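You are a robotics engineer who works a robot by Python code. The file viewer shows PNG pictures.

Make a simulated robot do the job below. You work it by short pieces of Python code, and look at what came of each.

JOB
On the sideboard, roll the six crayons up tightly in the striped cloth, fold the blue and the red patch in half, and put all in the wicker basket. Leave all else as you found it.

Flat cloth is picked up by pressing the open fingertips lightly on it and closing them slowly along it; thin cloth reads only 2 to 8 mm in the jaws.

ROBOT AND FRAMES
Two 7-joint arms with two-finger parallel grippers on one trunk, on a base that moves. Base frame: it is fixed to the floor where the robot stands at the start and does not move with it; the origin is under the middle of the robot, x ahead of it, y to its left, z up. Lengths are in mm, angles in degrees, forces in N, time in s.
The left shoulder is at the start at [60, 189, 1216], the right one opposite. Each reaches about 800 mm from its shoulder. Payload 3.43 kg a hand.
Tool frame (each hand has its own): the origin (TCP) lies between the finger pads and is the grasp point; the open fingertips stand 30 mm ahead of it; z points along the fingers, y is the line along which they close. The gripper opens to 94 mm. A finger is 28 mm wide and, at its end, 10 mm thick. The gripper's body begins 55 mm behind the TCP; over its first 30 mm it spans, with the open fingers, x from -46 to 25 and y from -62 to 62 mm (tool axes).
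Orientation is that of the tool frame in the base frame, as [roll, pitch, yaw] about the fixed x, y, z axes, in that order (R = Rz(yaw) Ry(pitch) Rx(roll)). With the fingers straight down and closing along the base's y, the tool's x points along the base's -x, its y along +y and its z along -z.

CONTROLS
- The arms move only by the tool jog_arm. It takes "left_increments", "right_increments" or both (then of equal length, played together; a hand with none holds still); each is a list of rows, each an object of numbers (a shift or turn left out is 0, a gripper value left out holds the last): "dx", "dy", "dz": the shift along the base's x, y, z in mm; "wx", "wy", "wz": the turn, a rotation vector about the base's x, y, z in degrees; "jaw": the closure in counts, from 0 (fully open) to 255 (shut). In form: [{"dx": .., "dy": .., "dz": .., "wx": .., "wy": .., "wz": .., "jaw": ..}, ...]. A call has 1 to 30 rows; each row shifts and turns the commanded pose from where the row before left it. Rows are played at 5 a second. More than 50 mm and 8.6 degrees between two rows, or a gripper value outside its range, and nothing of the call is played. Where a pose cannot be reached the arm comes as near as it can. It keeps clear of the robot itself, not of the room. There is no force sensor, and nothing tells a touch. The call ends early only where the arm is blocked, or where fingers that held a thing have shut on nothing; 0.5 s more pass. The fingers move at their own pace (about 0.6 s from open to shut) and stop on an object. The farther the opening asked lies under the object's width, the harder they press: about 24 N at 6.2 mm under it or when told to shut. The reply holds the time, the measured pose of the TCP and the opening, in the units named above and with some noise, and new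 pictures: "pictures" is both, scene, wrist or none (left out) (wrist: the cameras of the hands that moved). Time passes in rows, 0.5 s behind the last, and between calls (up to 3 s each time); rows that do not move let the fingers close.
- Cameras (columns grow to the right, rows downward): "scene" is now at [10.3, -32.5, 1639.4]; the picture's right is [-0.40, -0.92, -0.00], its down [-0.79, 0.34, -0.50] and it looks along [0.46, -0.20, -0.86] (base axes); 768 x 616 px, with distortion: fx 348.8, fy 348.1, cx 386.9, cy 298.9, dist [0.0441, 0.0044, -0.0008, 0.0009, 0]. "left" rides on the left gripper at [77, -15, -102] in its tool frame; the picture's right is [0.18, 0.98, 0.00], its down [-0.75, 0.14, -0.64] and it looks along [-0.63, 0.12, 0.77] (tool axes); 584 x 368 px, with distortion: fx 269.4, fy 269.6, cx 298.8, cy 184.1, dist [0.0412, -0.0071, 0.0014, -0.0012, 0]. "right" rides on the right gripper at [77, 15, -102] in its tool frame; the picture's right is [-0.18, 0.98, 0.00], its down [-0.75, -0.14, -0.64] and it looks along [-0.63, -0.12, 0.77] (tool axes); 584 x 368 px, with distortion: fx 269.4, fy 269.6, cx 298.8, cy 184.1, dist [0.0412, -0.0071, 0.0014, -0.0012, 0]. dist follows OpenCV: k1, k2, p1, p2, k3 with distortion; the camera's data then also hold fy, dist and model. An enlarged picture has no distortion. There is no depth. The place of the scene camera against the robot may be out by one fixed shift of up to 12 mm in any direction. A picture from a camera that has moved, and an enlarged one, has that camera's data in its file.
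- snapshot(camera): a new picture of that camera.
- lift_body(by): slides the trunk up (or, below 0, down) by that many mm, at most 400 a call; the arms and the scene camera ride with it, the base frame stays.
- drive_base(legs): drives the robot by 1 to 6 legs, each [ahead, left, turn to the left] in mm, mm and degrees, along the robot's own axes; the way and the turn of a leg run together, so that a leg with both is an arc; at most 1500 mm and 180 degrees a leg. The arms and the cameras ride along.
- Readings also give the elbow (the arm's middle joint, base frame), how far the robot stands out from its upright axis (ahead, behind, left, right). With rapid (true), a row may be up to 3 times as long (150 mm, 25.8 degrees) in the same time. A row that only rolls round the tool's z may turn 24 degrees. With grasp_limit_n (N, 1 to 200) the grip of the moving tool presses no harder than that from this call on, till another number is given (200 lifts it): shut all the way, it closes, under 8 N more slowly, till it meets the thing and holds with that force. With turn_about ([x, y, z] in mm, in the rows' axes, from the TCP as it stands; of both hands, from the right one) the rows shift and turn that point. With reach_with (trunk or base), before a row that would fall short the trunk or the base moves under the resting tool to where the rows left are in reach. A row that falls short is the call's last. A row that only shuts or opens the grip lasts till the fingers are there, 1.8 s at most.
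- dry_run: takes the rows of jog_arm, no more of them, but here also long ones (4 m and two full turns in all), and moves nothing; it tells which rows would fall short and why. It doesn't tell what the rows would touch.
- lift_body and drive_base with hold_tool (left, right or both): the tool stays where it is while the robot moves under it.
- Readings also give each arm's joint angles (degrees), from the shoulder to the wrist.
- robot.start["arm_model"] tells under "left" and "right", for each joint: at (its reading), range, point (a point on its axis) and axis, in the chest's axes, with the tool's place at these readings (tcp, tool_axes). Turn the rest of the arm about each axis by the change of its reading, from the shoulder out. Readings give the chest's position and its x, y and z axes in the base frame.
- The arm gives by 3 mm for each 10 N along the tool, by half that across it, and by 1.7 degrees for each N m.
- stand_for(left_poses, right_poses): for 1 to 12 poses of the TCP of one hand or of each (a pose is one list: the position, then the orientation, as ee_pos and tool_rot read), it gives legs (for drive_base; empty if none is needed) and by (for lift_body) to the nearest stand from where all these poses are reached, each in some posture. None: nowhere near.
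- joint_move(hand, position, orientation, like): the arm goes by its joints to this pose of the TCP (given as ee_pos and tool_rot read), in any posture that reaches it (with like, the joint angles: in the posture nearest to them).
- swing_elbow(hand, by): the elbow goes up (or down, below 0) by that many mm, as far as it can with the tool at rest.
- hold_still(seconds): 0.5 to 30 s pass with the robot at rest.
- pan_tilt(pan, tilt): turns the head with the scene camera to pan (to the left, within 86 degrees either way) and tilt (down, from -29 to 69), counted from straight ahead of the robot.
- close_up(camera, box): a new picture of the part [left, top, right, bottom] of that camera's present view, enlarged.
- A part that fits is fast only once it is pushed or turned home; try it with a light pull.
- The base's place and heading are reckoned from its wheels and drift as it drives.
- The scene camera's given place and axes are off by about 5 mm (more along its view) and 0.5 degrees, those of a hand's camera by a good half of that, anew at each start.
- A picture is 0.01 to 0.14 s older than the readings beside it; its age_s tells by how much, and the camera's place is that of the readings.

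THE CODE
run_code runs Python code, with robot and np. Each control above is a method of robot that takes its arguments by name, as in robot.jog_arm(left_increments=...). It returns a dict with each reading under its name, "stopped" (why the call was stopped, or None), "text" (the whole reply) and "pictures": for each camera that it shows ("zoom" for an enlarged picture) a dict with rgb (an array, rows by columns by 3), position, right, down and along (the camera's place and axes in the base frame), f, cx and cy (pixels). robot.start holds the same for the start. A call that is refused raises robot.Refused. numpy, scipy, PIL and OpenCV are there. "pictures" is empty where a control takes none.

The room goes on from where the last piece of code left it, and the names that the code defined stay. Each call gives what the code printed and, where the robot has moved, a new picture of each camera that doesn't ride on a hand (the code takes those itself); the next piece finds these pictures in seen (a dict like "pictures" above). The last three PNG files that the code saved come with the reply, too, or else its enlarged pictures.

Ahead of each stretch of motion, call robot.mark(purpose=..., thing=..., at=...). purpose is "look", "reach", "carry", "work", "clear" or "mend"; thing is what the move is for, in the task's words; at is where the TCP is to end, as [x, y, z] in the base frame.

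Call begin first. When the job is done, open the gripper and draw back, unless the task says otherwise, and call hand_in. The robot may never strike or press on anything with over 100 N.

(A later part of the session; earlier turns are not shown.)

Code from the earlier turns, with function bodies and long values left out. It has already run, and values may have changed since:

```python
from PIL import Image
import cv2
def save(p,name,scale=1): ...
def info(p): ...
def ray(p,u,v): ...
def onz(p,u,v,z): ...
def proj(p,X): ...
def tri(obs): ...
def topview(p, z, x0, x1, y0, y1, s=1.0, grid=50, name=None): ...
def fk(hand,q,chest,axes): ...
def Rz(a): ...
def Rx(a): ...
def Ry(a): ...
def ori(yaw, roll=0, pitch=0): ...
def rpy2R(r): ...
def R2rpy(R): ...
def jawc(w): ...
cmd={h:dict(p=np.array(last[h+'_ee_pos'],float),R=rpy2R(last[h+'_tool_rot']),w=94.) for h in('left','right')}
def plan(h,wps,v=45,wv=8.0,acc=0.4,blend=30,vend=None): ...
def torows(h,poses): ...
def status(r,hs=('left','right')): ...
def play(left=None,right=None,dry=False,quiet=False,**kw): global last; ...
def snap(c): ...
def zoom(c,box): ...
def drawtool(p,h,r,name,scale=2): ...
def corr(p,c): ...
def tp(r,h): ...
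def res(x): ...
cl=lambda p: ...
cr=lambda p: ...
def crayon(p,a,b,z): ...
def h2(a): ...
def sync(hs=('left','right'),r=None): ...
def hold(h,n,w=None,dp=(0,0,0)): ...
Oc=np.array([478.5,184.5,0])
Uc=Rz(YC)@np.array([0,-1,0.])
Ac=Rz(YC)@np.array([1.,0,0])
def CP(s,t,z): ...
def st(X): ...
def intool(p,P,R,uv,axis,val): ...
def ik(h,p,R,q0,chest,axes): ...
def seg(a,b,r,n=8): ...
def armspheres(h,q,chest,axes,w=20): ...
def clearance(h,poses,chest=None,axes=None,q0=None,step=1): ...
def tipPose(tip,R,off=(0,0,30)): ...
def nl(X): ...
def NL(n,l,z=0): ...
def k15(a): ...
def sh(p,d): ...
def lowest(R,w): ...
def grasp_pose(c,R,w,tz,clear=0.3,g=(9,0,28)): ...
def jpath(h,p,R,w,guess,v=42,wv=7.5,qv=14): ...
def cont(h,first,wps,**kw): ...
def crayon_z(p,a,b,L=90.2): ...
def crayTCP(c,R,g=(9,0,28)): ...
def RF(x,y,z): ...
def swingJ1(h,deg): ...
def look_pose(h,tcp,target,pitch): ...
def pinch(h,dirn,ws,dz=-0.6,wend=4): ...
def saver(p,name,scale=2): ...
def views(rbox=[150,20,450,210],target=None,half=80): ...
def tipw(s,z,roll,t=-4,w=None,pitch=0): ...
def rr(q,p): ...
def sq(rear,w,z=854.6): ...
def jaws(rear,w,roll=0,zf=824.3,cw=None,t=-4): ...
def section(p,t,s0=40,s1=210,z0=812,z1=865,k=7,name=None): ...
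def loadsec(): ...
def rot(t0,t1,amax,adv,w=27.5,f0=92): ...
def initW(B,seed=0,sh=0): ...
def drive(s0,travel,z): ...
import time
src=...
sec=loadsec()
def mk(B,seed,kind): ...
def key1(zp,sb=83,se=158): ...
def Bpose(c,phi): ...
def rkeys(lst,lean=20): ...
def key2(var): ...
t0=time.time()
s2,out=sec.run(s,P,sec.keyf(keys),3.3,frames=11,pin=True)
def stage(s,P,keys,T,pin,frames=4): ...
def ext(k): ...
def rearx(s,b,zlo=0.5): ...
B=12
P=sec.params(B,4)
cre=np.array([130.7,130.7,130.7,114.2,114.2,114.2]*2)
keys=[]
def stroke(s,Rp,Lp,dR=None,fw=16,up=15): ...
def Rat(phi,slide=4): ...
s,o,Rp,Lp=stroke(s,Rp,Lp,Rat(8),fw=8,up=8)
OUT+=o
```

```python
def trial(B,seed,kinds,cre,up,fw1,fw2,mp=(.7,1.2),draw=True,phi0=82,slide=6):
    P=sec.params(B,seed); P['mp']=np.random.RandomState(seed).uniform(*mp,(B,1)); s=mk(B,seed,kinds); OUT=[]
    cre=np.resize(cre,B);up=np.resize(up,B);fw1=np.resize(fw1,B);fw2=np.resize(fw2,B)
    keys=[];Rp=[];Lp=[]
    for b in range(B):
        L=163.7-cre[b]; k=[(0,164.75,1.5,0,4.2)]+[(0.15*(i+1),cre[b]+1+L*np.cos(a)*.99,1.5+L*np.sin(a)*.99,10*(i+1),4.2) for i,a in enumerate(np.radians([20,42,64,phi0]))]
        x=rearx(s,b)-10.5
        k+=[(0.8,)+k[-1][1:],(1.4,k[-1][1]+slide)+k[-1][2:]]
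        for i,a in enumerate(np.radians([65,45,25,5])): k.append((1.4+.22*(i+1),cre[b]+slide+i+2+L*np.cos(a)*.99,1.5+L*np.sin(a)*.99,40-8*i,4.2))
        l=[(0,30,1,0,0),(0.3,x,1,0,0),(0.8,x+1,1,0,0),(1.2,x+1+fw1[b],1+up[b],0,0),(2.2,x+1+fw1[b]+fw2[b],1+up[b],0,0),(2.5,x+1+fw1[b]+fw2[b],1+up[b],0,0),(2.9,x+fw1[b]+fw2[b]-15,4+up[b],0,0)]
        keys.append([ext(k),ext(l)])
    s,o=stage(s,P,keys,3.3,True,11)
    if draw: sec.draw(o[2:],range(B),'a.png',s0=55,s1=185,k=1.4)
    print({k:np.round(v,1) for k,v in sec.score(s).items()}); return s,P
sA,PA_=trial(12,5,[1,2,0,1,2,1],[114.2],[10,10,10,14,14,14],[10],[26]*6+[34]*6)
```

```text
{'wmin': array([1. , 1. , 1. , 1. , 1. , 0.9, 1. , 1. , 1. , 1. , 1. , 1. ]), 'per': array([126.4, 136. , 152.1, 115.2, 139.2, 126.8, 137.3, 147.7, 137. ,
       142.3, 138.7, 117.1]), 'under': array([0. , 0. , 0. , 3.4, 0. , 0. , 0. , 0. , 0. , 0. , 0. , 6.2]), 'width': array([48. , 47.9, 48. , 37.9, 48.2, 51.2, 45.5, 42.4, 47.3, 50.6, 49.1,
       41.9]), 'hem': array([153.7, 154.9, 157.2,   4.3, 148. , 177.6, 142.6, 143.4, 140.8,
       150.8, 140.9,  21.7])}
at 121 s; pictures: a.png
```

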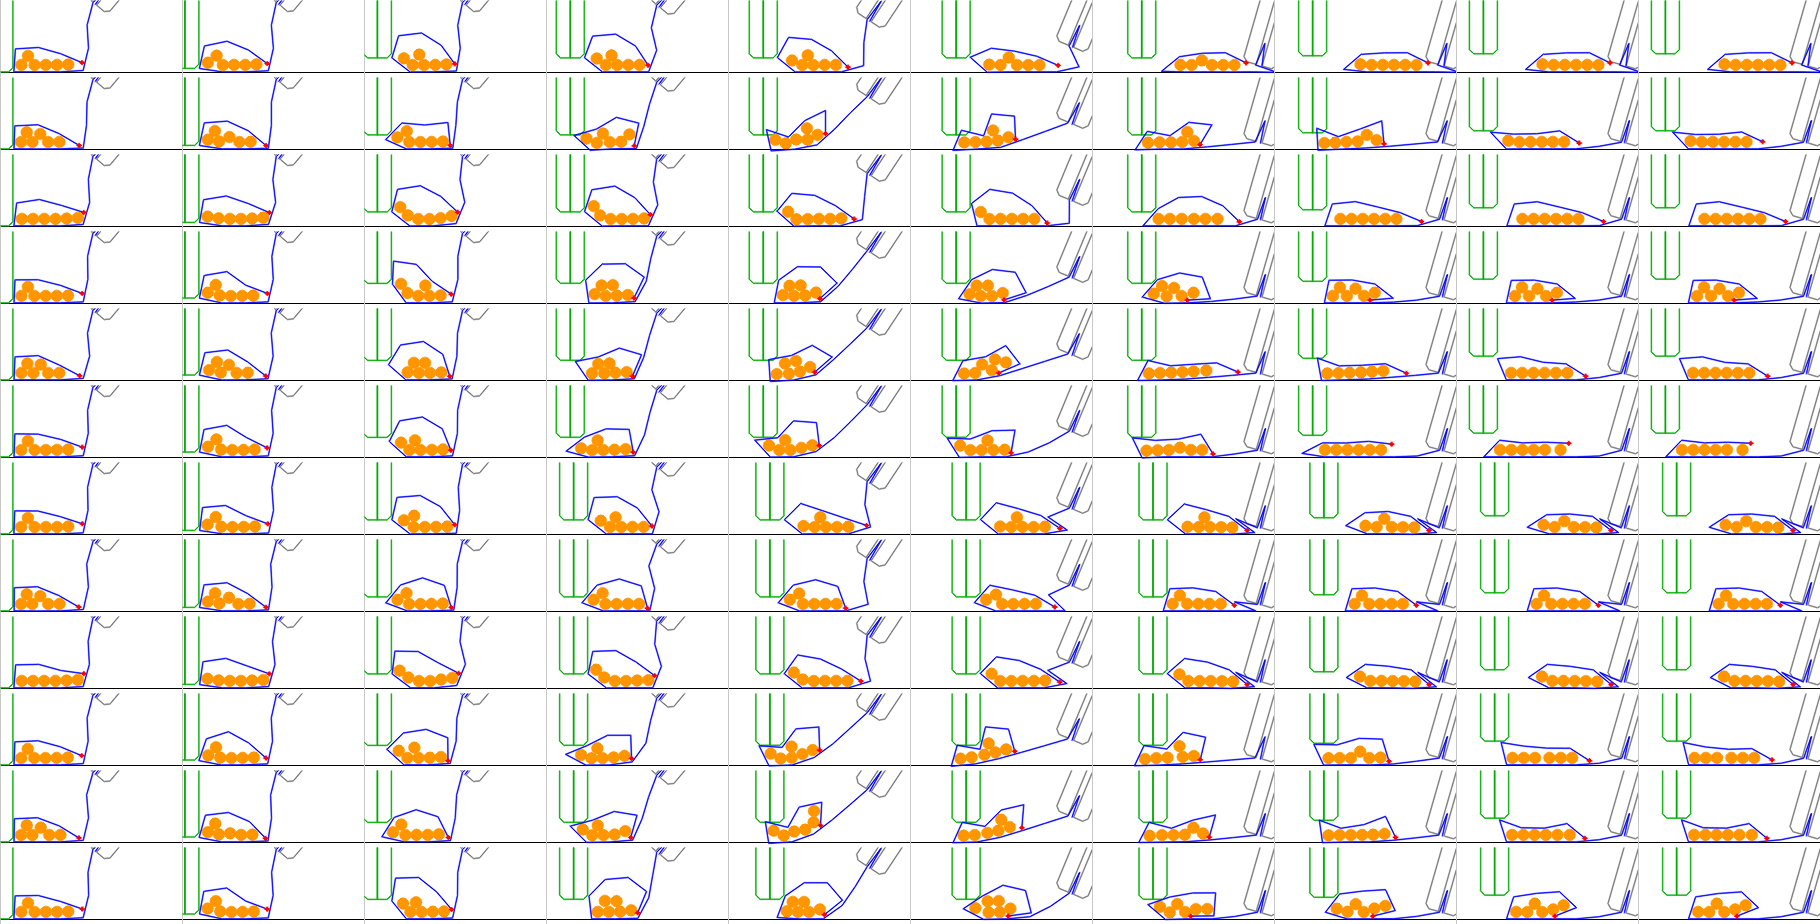

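```python
src=open('sec.py').read()
if 'Fmax' not in src:
    src=src.replace("frames=8,pin=False):","frames=8,pin=False,Fmax=None):")
    src=src.replace("    def fing(t):\n        h=hands(t);","    WX=s.get('WX',np.zeros(hands(0).shape[:2])).copy(); FF=WX*0; WV=WX*0\n    def fing(t,wx):\n        h=hands(t).copy(); h[...,3]+=wx;")
    src=src.replace("o,eo,eu=fing(it*dt); o2,eo2,eu2=fing((it+SUB)*dt);","o,eo,eu=fing(it*dt,WX)\n            if Fmax is not None:\n                dwc=(hands((it+SUB)*dt)-hands(it*dt))[...,3]; e_=FF/SUB-Fmax; FF=FF*0\n                WX=np.maximum(0,WX+np.where((WX>0)|(e_>0),np.clip(e_*12,-35,35)*SUB*dt-dwc*((dwc>0)|(e_>-.3*Fmax)),0))\n            o2,eo2,eu2=fing((it+SUB)*dt,WX);")
    src=src.replace("        G+=f[:,:6].sum(2);Tq-=RD*ft[:,:6].sum(2)","        ff=f[:,6:].sum(2); ff=dot(ff[:,:nf]+ff[:,nf:],eo)\n        G+=f[:,:6].sum(2);Tq-=RD*ft[:,:6].sum(2)")
    src=src.replace("3.,8e-4); f=f.sum(1);F+=","3.,8e-4); ff=ff-dot(f.sum(2),eo); FF=FF+(ff[:,:nf//2]+ff[:,nf//2:])/2; f=f.sum(1);F+=")
    src=src.replace("return dict(X=X,C=C,th=th,rest=rest,ST=ST),out","return dict(X=X,C=C,th=th,rest=rest,ST=ST,WX=WX),out")
    open('sec.py','w').write(src)
sec=loadsec()
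def mk2(B,seed):
    s=mk(B,seed,[2]); r=np.random.RandomState(seed)
    X=[64.7+1j]
    for a in [90,30,-22,-68]: X.append(X[-1]+16.5*np.exp(1j*np.radians(a)))
    s['X'][:]=np.array(X[::-1]+[64.7+16.5*k+1j for k in range(1,9)])
    d=np.diff(s['X'],axis=1); a=np.angle(d[:,1:]/d[:,:-1]); s['rest']=a*r.uniform(0,.3,(B,1)); return s
B=12;P=sec.params(B,6); s=mk2(B,6)
far=[(0,60,80,0,60),(12,60,80,0,60)]
keys=[[ext([(0,84,3.2,0,42),(0.2,84,3.2,0,42),(1.0,76,3.2,0,26),(1.2,75.5,3.2,0,23)]),far] for b in range(B)]
s1,o=sec.run(s,P,sec.keyf(keys),1.5,frames=5,Fmax=np.array([3.,3.]))
sec.draw(o,range(B),'a.png',s0=40,s1=140,k=1.6); print(np.round(s1['WX'][:,0]+23,1))
```

```text
[33.  32.6 32.6 32.7 32.9 32.8 32.7 33.  32.7 32.6 32.8 32.6]
at 121 s; pictures: a.png
```

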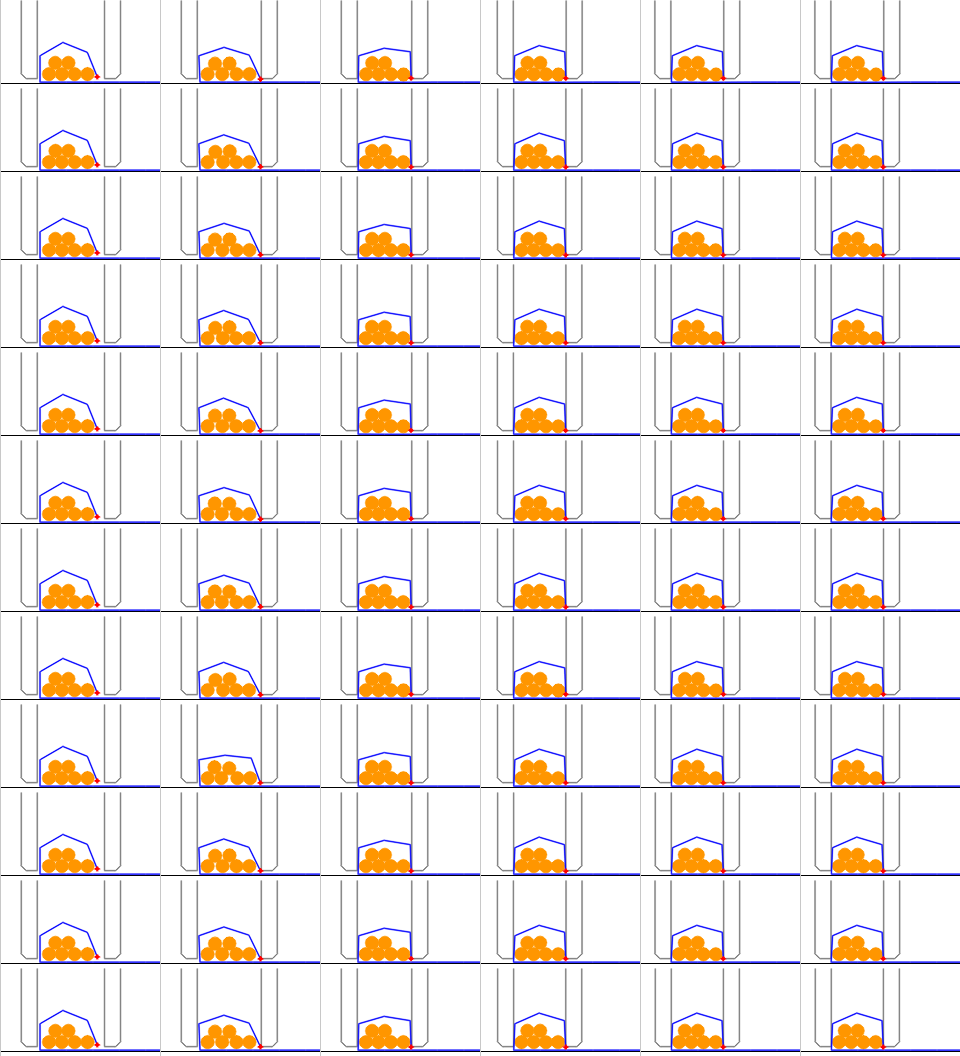

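```python
def lowz(a):
    # height of the front pad's edge when the lowest point of the tip is at z=0
    r=np.radians(a); return max(7*np.sin(r)+3*(1-np.cos(r)), 1.2*(1-np.cos(r)-np.sin(r)) if a<0 else 0) if a>=0 else 0
def FTk(t,fs,fz,a,w,wc=None):
    k=sec.FT(t,fs,fz,a,w); return k[:4]+(w if wc is None else wc,)
def handover(B,seed,a1,b0,b1,pinz=1.9,zg=11,draw=True,Fm=(3.,1.5),w2=24):
    a1=np.resize(a1,B);b0=np.resize(b0,B);b1=np.resize(b1,B);zg=np.resize(zg,B);pinz=np.resize(pinz,B)
    P=sec.params(B,seed); s=sec.init2(B,seed); OUT=[]; W=26.3
    far=[(0,60,90,0,60),(12,60,90,0,60)]; keys=[];last1=[]
    for b in range(B):
        k=[FTk(0,92.3,3.3,0,28.5),FTk(0.25,90.6,3.3,0,W,25)]
        for i,a in enumerate(np.linspace(0,a1[b],8)[1:]):
            r=np.radians(a); k.append(FTk(.25+.13*(i+1),90.6+7*(1-np.cos(r))+3*(r-np.sin(r))+3*np.sin(r),pinz[b]+lowz(a),a,W,25))
        keys.append([ext(k),far]); last1.append(k[-1][1:])
    s,o=sec.run(s,P,sec.keyf(keys),1.3,frames=2,Fmax=np.array(Fm)); OUT+=o
    keys=[];last2=[]
    for b in range(B):
        X=s['X'][b,:6]; a=np.radians(b0[b]); ey=np.exp(-1j*a); u=sec.dot(X,ey); mid=(u.max()+u.min())/2
        # tip centre: on the line u=mid, rear tip zg above the table
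        wid=np.ptp(u)+2; zc=zg[b]-np.sin(a)*wid/2; sc=(mid-zc*ey.imag)/ey.real; up=1j*ey*35
        k=[(0,sc+up.real,zc+up.imag,b0[b],wid+14),(0.3,sc,zc,b0[b],wid+10),(0.8,sc,zc,b0[b],wid-8)]
        keys.append([ext([(0,)+tuple(last1[b])]),ext(k)]); last2.append(k[-1][1:])
    s,o=sec.run(s,P,sec.keyf(keys),1.0,frames=1,Fmax=np.array(Fm)); OUT+=o[1:]
    keys=[]
    for b in range(B):
        h=last1[b]; a=np.radians(h[2]); w=W; fs=h[0]+w/2*np.cos(a); fz=h[1]-w/2*np.sin(a)
        k1=[(0,)+tuple(h),FTk(0.3,fs,fz+.7,h[2],42),FTk(0.9,fs+22,fz+.7,h[2],60),FTk(1.1,fs+45,fz+30,h[2],80),FTk(1.3,fs+95,fz+60,h[2],80)]
        g=last2[b]; zc=s['X'][b,0].imag-3.0
        k2=[(0,)+tuple(g),(0.3,)+tuple(g),(0.8,g[0]+1,g[1]-zc,g[2],g[3]),(1.1,g[0]+1,g[1]-zc,g[2],g[3])]
        da=b1[b]-g[2]; k2+=[(1.7,g[0]+1+np.radians(da)*12,max(g[1]-zc-1,2.6+lowz(b1[b])+15*np.sin(np.radians(b1[b]))),b1[b],g[3])]
        e=k2[-1]; k2+=[(1.8,)+e[1:],(2.4,)+e[1:4]+(56,),(2.7,e[1],e[2]+40,e[3],60)]
        keys.append([ext(k1),ext(k2)])
    s,o=sec.run(s,P,sec.keyf(keys),3.0,frames=8,Fmax=np.array(Fm)); OUT+=o[1:]
    if draw: sec.draw(OUT,range(B),'a.png',s0=50,s1=150,k=1.5)
    print({k:np.round(v,1) for k,v in sec.score(s).items()}); return s,P
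sH,PH=handover(12,7,[35,50],[-20,-20,-5,-5],[15],zg=[10]*4+[14]*4+[18]*4)
```

```text
{'wmin': array([0.7, 0.6, 1. , 0.6, 1. , 0.5, 1. , 0. , 0.5, 0.9, 1. , 1. ]), 'per': array([128.9,  92.7, 104.4, 108.8,  95.1,  94.4, 113. ,  94.1, 110.8,
       117.3, 122. , 111.9]), 'under': array([0., 0., 0., 0., 0., 0., 0., 0., 0., 0., 0., 0.]), 'width': array([ 48.2,  53.6,  33.9,  60.3,  29.5,  68.4,  38. , 295.7,  70.2,
        45.3,  44.6,  37.8]), 'hem': array([122.9, 172.7, 107.7, 105.9,  61.3, 166.2, 142.6, 164.2, 155. ,
       157.3, 153.9, 144.3])}
at 121 s; pictures: a.png
```

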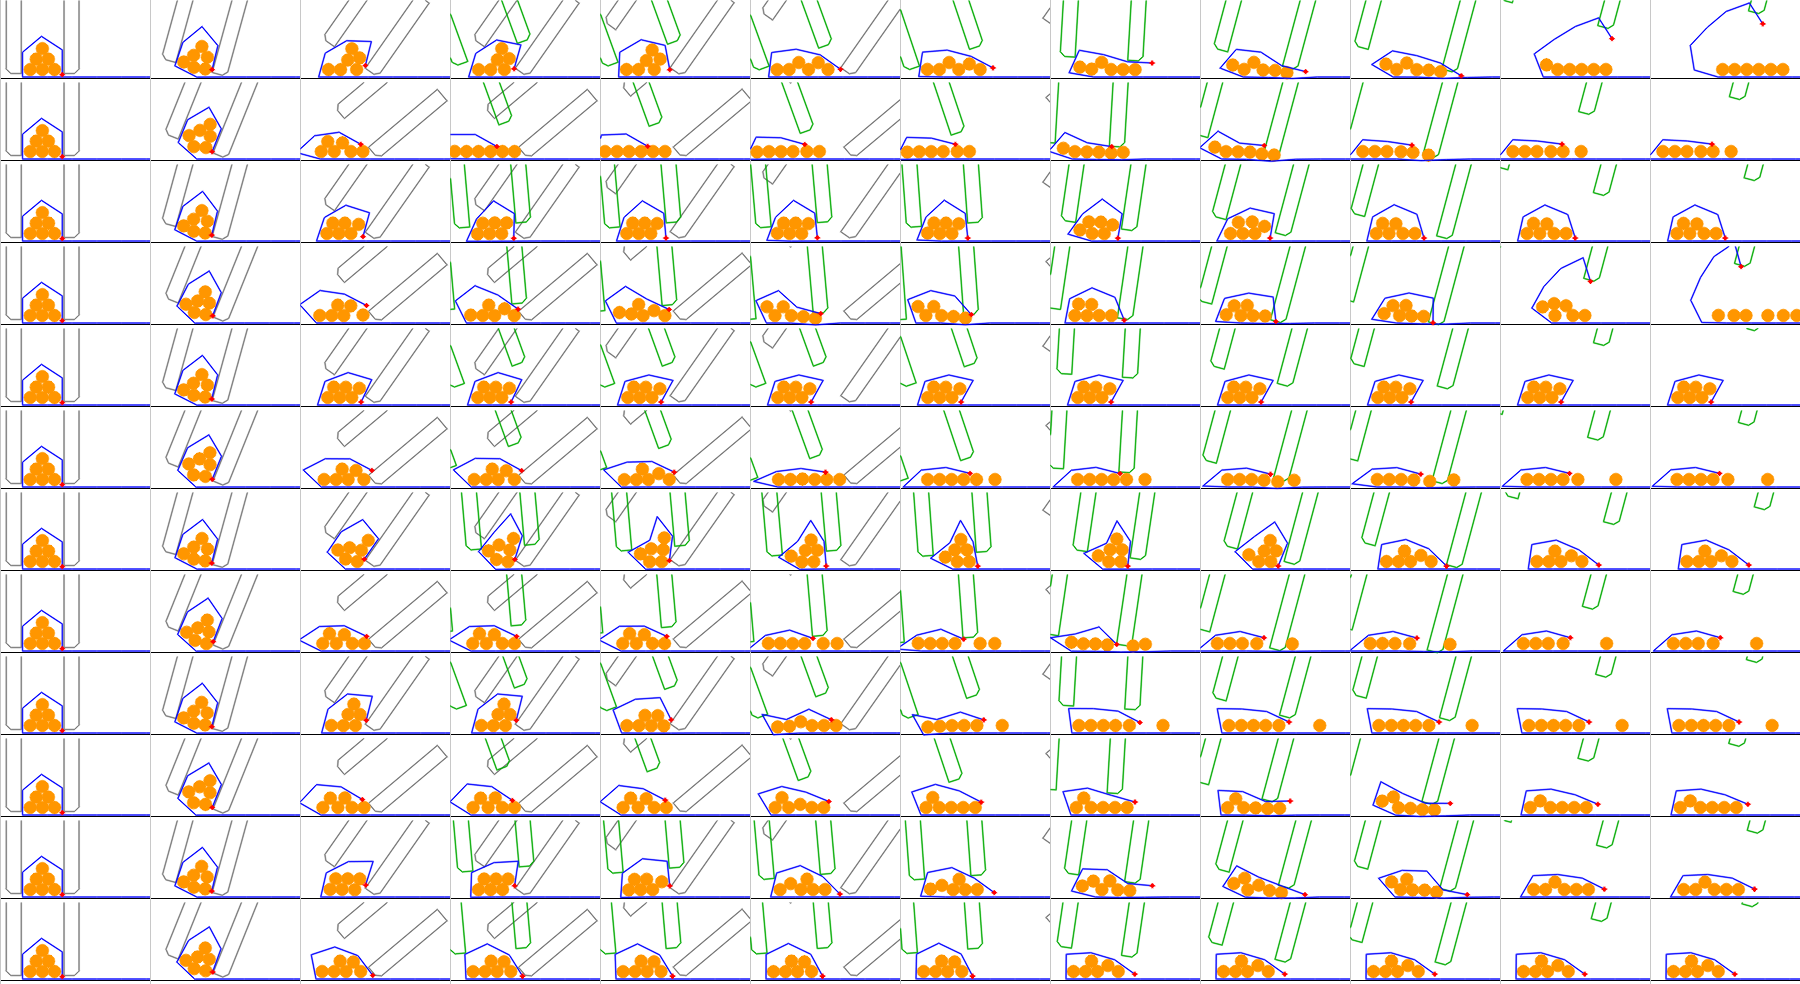

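```python
src=open('sec.py').read()
if "P['ks']" not in src:
    src=src.replace("f=(10*(L-LS)+","f=(np.where(L<LS,P['ks'],10)*(L-LS)+")
    src=src.replace("mcc=u(.04,.2)","ks=np.exp(u(np.log(.4),np.log(10))),mcc=u(.08,.5)")
    open('sec.py','w').write(src)
sec=loadsec()
def ok(s):
    sc=sec.score(s); X=s['X']; C=s['C']
    ridge=np.array([max([X[b,k].imag for k in range(6,10) if C[b].real.min()<X[b,k].real<C[b].real.max() and X[b,k].imag<C[b].imag.max()+5]+[0]) for b in range(len(X))])
    sc['ridge']=ridge
    sc['ok']=(sc['wmin']>.93)&(sc['under']>3)&(np.abs(sc['hem'])<35)&(ridge<6)
    return sc
def carry(sb,zp,lean=0):
    c=113.; ks=[(0,164.75,1.5,0,4.2)]
    for i,a in enumerate(np.radians([20,45,70,95,120])): ks.append((0.12*(i+1),c+50*np.cos(a)*0.95,2+47*np.sin(a),0,4.2))
    return ks+[(0.75,sb,28,lean,4.2),(1.05,sb,zp,lean,4.2)]
def T1(sb,z0,z1,z2,lean=0,se=158):
    return [ext(carry(sb,z0,lean)+[(1.1,sb,z0,lean,4.2),(1.55,sb+(se-sb)*.45,z1,lean,4.2),(1.95,sb+(se-sb)*.85,z2,lean,4.2),(2.1,se+3,z2-2,lean*.5,4.2),(2.35,168,5,0,4.2)])]
V=[(80,12.5,12.5,12.5,0),(80,13.5,13.5,13.5,0),(78,13,15,17,0),(78,15,15,15,0),(84,16,16,16,-20),(84,15,16,19,-20),(78,17,17,17,0),(86,18,18,18,-35)]
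n=9;B=n*len(V); P0=sec.params(n,11); P={k:np.tile(v,(len(V),1)) for k,v in P0.items()}; s0=mk(n,11,[0,1,2]); s={k:np.tile(v,(len(V),1)) for k,v in s0.items()}
keys=[T1(*v) for v in V for b in range(n)]
t0=time.time(); s2,out=sec.run(s,P,sec.keyf(keys),2.7,frames=9,pin=True); print(time.time()-t0)
sc=ok(s2)
print(np.round(P0['ks'].T,1),np.round(P0['mcc'].T,2))
for i,v in enumerate(V): sl=slice(i*n,i*n+n); print(v,sc['ok'][sl].astype(int),np.round(sc['per'][sl]),np.round(sc['under'][sl]))
```

```text
23.66297221183777
[[1.1 0.7 4.6 5.6 1.2 1.1 0.6 0.5 4. ]] [[0.3 0.1 0.3 0.2 0.4 0.4 0.3 0.3 0.5]]
(80, 12.5, 12.5, 12.5, 0) [0 1 1 0 1 1 1 1 0] [141. 127. 130. 153. 128. 114. 119. 127. 114.] [ 0. 23. 16.  0. 19. 17. 15. 19.  0.]
(80, 13.5, 13.5, 13.5, 0) [0 1 1 0 1 1 1 1 1] [136. 127. 117. 118. 128. 115. 122. 126. 115.] [ 0. 22. 15.  0. 20. 19. 21. 20. 17.]
(78, 13, 15, 17, 0) [0 1 1 0 0 1 0 0 1] [106. 127. 114. 116. 125. 114. 112. 119. 112.] [ 0. 17.  7.  0.  0.  7.  0.  0. 10.]
(78, 15, 15, 15, 0) [0 1 1 0 0 1 0 0 1] [107. 128. 112. 116. 127. 113. 101. 124. 116.] [ 0. 17. 18.  0.  0.  9.  0.  0. 15.]
(84, 16, 16, 16, -20) [0 1 0 1 1 1 0 0 1] [117. 128. 117. 120. 126. 128. 115. 126. 115.] [ 0. 20.  2. 18. 18. 20.  0.  0.  3.]
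(84, 15, 16, 19, -20) [0 1 0 1 0 1 0 1 1] [120. 128. 117. 129. 125. 128. 116. 122. 128.] [ 0. 19.  3.  6.  0. 18.  0. 19. 18.]
(78, 17, 17, 17, 0) [0 0 1 0 0 1 0 0 1] [105. 121. 111. 116. 120. 111. 101. 125. 111.] [ 0.  0.  8.  0.  0. 20.  0.  0. 17.]
(86, 18, 18, 18, -35) [0 1 0 0 0 1 0 1 1] [135. 119. 134. 133. 121. 120. 113. 129. 111.] [ 0. 16.  0.  0.  0. 19.  0.  3.  3.]
at 121 s; pictures: none, as the robot has not moved
```

```python
sec.draw(out,range(9,18),'a.png',s0=50,s1=180,k=1.45)
idx=np.arange(9,18); sT=sec.take(s2,idx); PT={k:v[idx] for k,v in P.items()}
# release B: lay the last two segments flat
for b in range(9):
    x=sT['X'][b,10].real; sT['X'][b,10:]=x+np.array([0,16.5,33])+1j*np.array([max(1,sT['X'][b,10].imag),1,1]); 
sT['rest'][:,8:]=0; sT.pop('WX',None)
keys=[]
sT,o=sec.run(sT,PT,sec.keyf([[ext([(0,120,70,0,60)])]]*9),0.6,frames=1)
for b in range(9):
    X=sT['X'][b]; r=X[:9].real.min()-1.2; f=max(X[:4].real.max(),sT['C'][b].real.max()+5)+1.2
    J=lambda t,rear,w,z=3.0,a=0:(t,rear+w/2,z,a,w)
    keys.append([ext([J(0,r-5,f-r+10,40),J(.3,r-5,f-r+10),J(.45,r,f-r+2),J(1.4,r+2,26),J(1.6,r+2,26),J(2.5,r+2,48),J(2.8,r-3,58),J(3.1,r-3,58,40)])])
s3,o2=sec.run(sT,PT,sec.keyf(keys),3.6,frames=9,Fmax=np.array([6.]))
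sec.draw(o2,range(9),'b.png',s0=70,s1=180,k=1.6); print({k:np.round(v,1) for k,v in ok(s3).items()})
```

```text
Traceback (most recent call last):
  File "code91", line 14, in <module>
    sec.draw(o2,range(9),'b.png',s0=70,s1=180,k=1.6); print({k:np.round(v,1) for k,v in ok(s3).items()})
                                                               ~~~~~~~~^^^^^
numpy._core._exceptions._UFuncOutputCastingError: Cannot cast ufunc 'multiply' output from dtype('float64') to dtype('bool') with casting rule 'same_kind'
at 121 s; pictures: a.png, b.png
```

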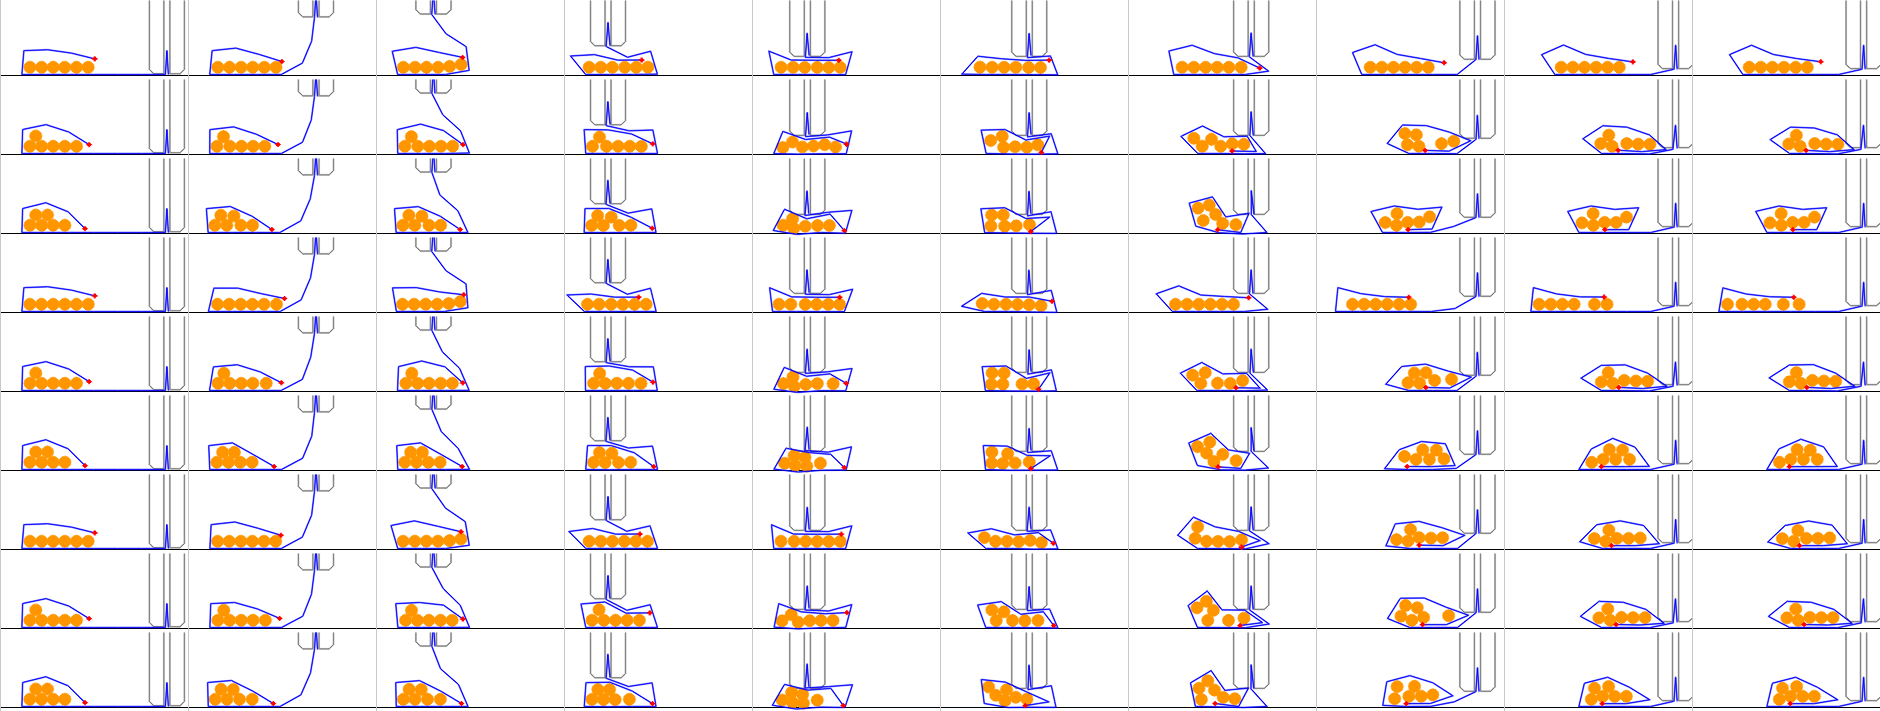

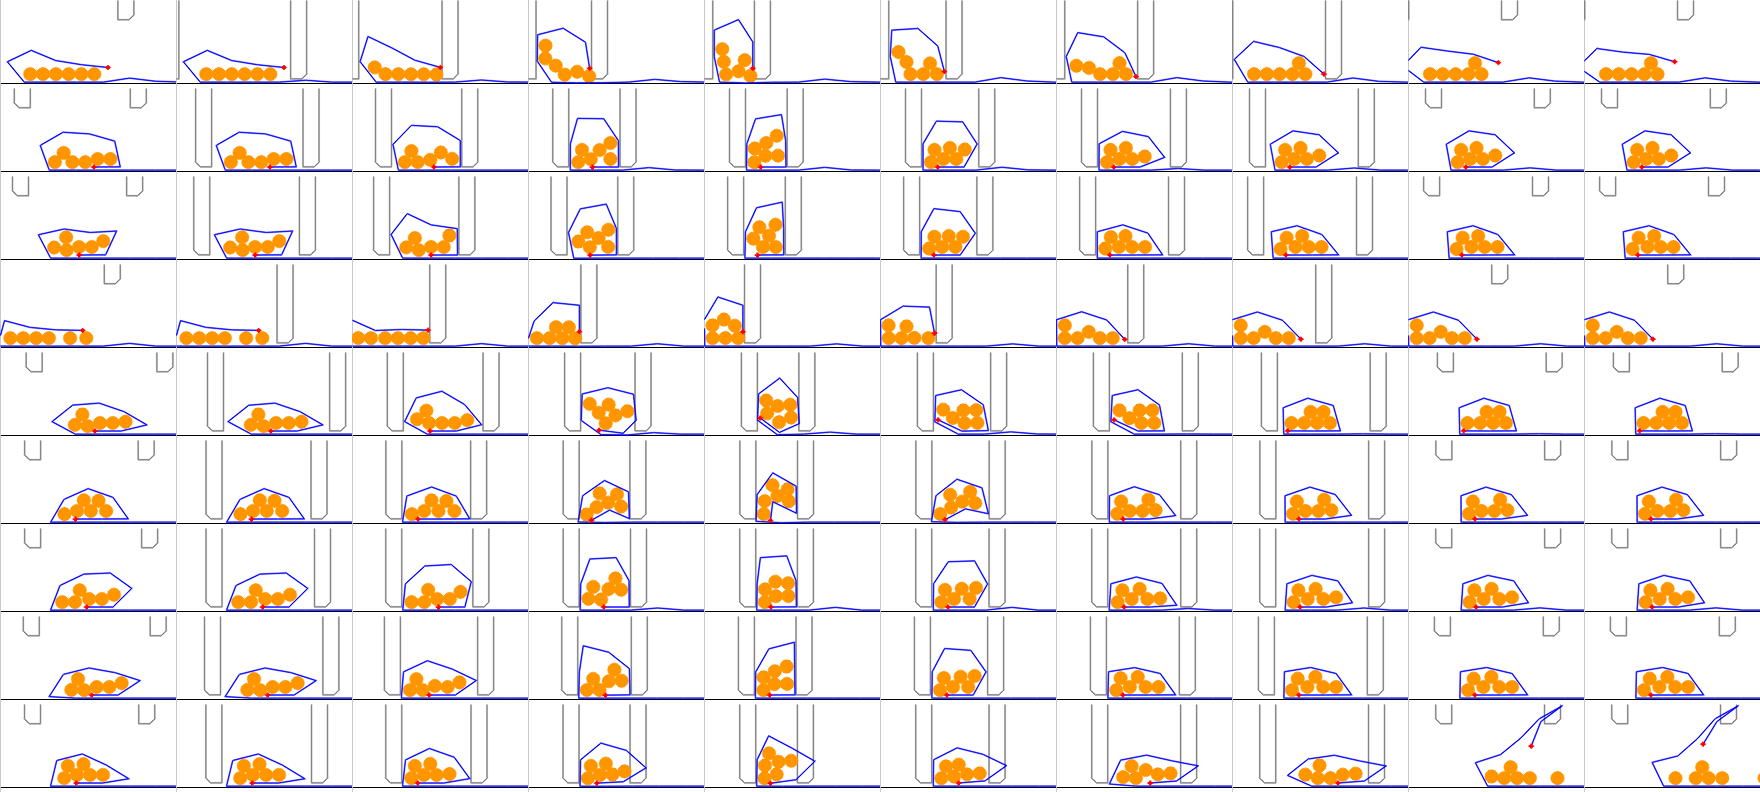

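```python
zr=zoom('right',[130,20,470,234]); zc=cr(zr)
print(st(zc['position']))
def cview(p,z,s0,s1,t0,t1,k=5,name=None):
    ss=np.arange(s0,s1,1/k); ts=np.arange(t1,t0,-1/k); Sg,Tg=np.meshgrid(ss,ts)
    P=Oc[None]+Sg.ravel()[:,None]*Uc+Tg.ravel()[:,None]*Ac+np.array([0,0,z])-np.array(p['position'])
    c=np.stack([P@np.array(p['right']),P@np.array(p['down']),P@np.array(p['along'])],1); a=c[:,0]/c[:,2]; b=c[:,1]/c[:,2]
    if p.get('dist') is not None:
        k1,k2,p1,p2,k3=p['dist']; r2=a*a+b*b; kk=1+k1*r2+k2*r2*r2+k3*r2**3
        a,b=a*kk+2*p1*a*b+p2*(r2+2*a*a), b*kk+p1*(r2+2*b*b)+2*p2*a*b
    u=(a*p['f']+p['cx']).reshape(Sg.shape).astype(np.float32); v=(b*p.get('fy',p['f'])+p['cy']).reshape(Sg.shape).astype(np.float32)
    im=np.ascontiguousarray(cv2.remap(p['rgb'],u,v,cv2.INTER_CUBIC)); im=(255*(im/255.)**.75).astype(np.uint8); ov=im.copy()
    for s in range(int(np.ceil(s0/10))*10,int(s1),10): cv2.line(ov,(int((s-s0)*k),0),(int((s-s0)*k),im.shape[0]),(255,255,0),1)
    for t in range(int(np.ceil(t0/10))*10,int(t1),10): cv2.line(ov,(0,int((t1-t)*k)),(im.shape[1],int((t1-t)*k)),(255,255,0),1)
    im=cv2.addWeighted(ov,.25,im,.75,0)
    for s in range(int(np.ceil(s0/10))*10,int(s1),10): cv2.putText(im,str(s),(int((s-s0)*k)+2,12),0,.4,(255,0,0),1)
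    for t in range(int(np.ceil(t0/10))*10,int(t1),10): cv2.putText(im,str(t),(2,int((t1-t)*k)-2),0,.4,(255,0,0),1)
    if name: Image.fromarray(im).save(name)
    return im
R0=cr(snap('right')); cview(R0,822.6,40,215,-85,85,5,'a.png')
zs=zoom('scene',[235,300,345,400]); cview(zs,822.6,40,215,-95,85,5,'b.png')
```

```text
[ 69.8 -79.2 958.9]
at 121 s; pictures: a.png, b.png
```

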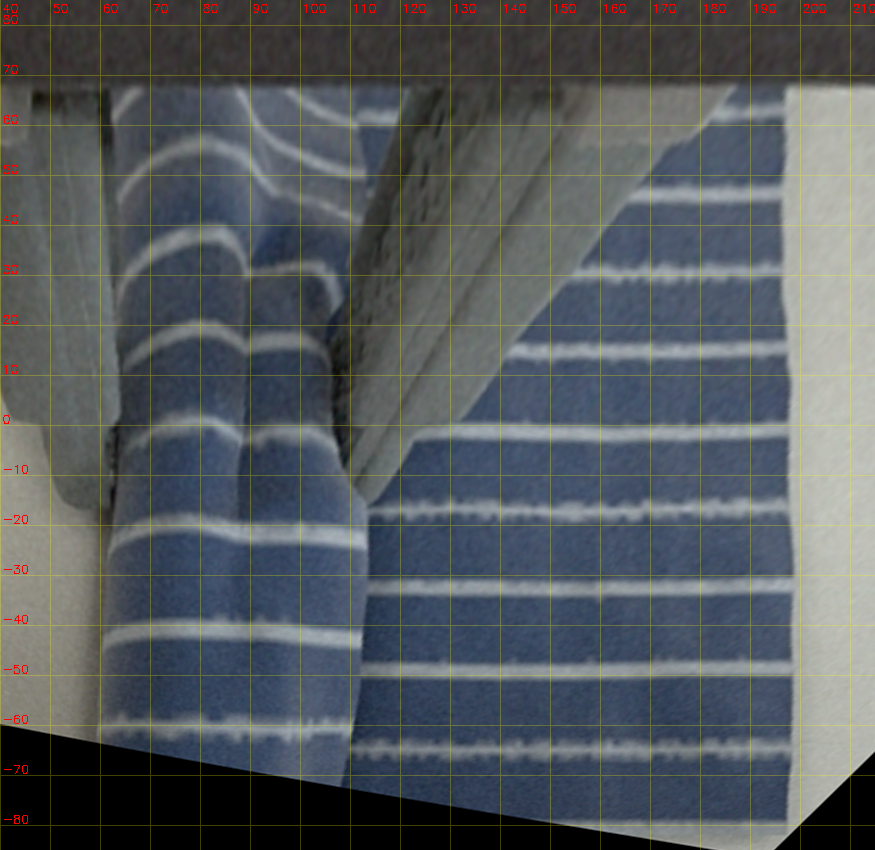

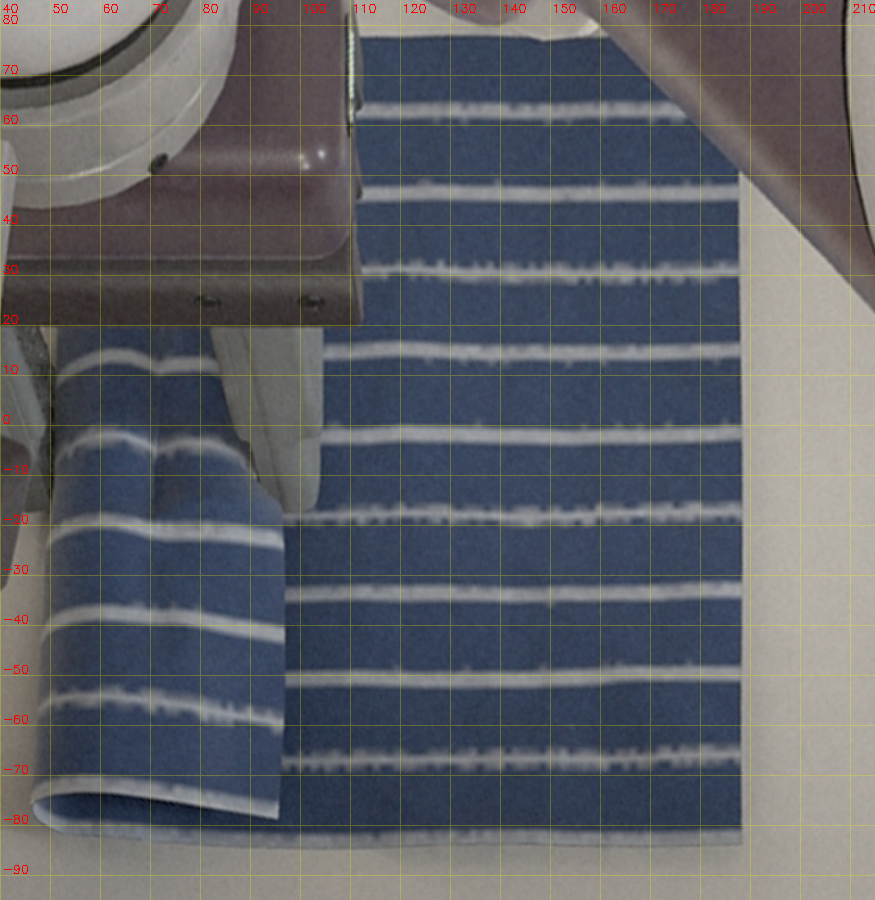

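```python
zs=zoom('scene',[275,325,339,389]); print(st(zs['position']), zs['rgb'].shape)
def gam(p,name,g=.65,rot=False,k=1):
    im=(255*(p['rgb']/255.)**g).astype(np.uint8)
    if rot: im=im[::-1,::-1]
    if k!=1: im=cv2.resize(im,None,fx=k,fy=k,interpolation=cv2.INTER_CUBIC)
    Image.fromarray(im).save(name)
gam(zs,'a.png',k=1.5)
Lx=snap('left'); c=proj(cl(Lx),CP(80,-45,835))[0]; print(c, st(Lx['position']))
zl=zoom('left',[c[0]-50,c[1]-32,c[0]+50,c[1]+31]); gam(zl,'b.png',rot=True)
c=proj(R0,CP(95,0,845))[0]; zr=zoom('right',[c[0]-80,c[1]-60,c[0]+80,c[1]+50]); gam(zr,'c.png',rot=True)
```

```text
[ 190.8 -405.7 1634.5] (614, 768, 3)
[264.6 208.5] [-215.2 -211.7  956.8]
at 121 s; pictures: a.png, b.png, c.png
```

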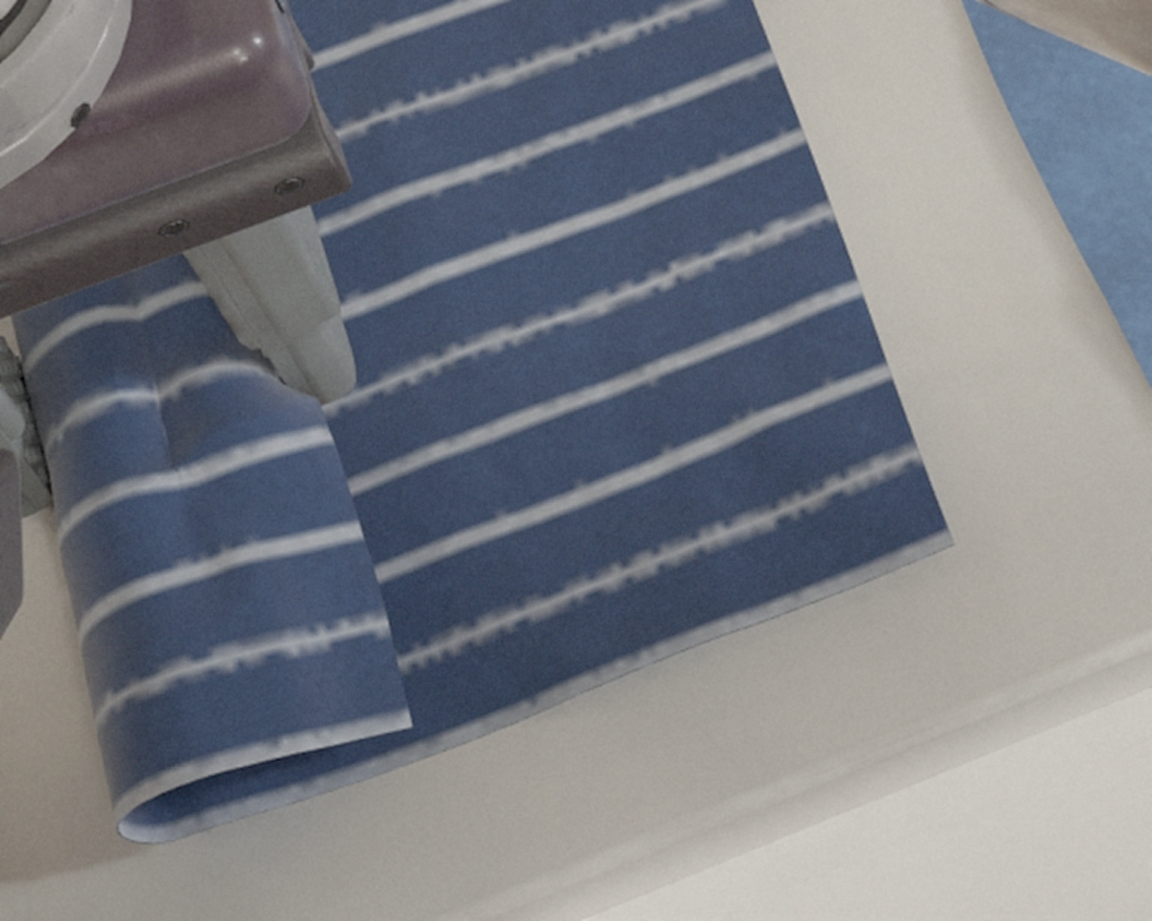

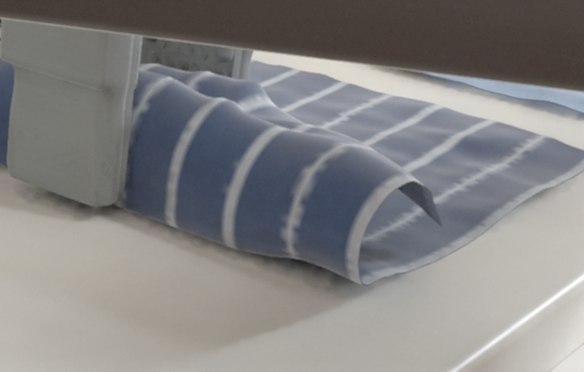

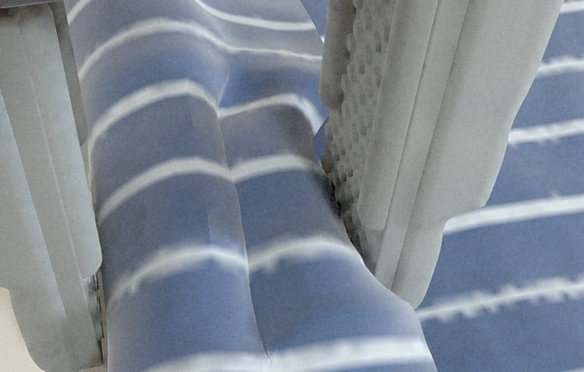

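```python
p0=cmd['right']['p'].copy(); R0c=cmd['right']['R']
robot.mark(purpose='clear',thing='striped cloth with the crayons',at=list(map(float,p0+Uc*8)))
play(right=[(p0+Uc*(w-40)/2,R0c,w) for w in (43.2,46.4,49.6,52.8,56)])
R0=cr(snap('right')); cview(R0,822.6,40,150,-75,70,6,'a.png')
zs=zoom('scene',[275,325,339,389]); gam(zs,'b.png',k=1.3)
Lx=snap('left'); c=proj(cl(Lx),CP(80,-30,835))[0]; zl=zoom('left',[c[0]-55,c[1]-35,c[0]+55,c[1]+34]); gam(zl,'c.png',rot=True,k=1.6)
```

```text
right pos [460.5, 94.9, 854.4] err [ 0.1 -0.8  0.1] rot err [-0.1  0.1 -0.1] open 55.9 q [-36.3, 47.7, 43.7, 59.5, 0.0, 29.2, 36.6]
t 122.4 stopped None chest [43.0, 89.4, 1211.0]
at 123 s; pictures: scene, a.png, b.png, c.png
```

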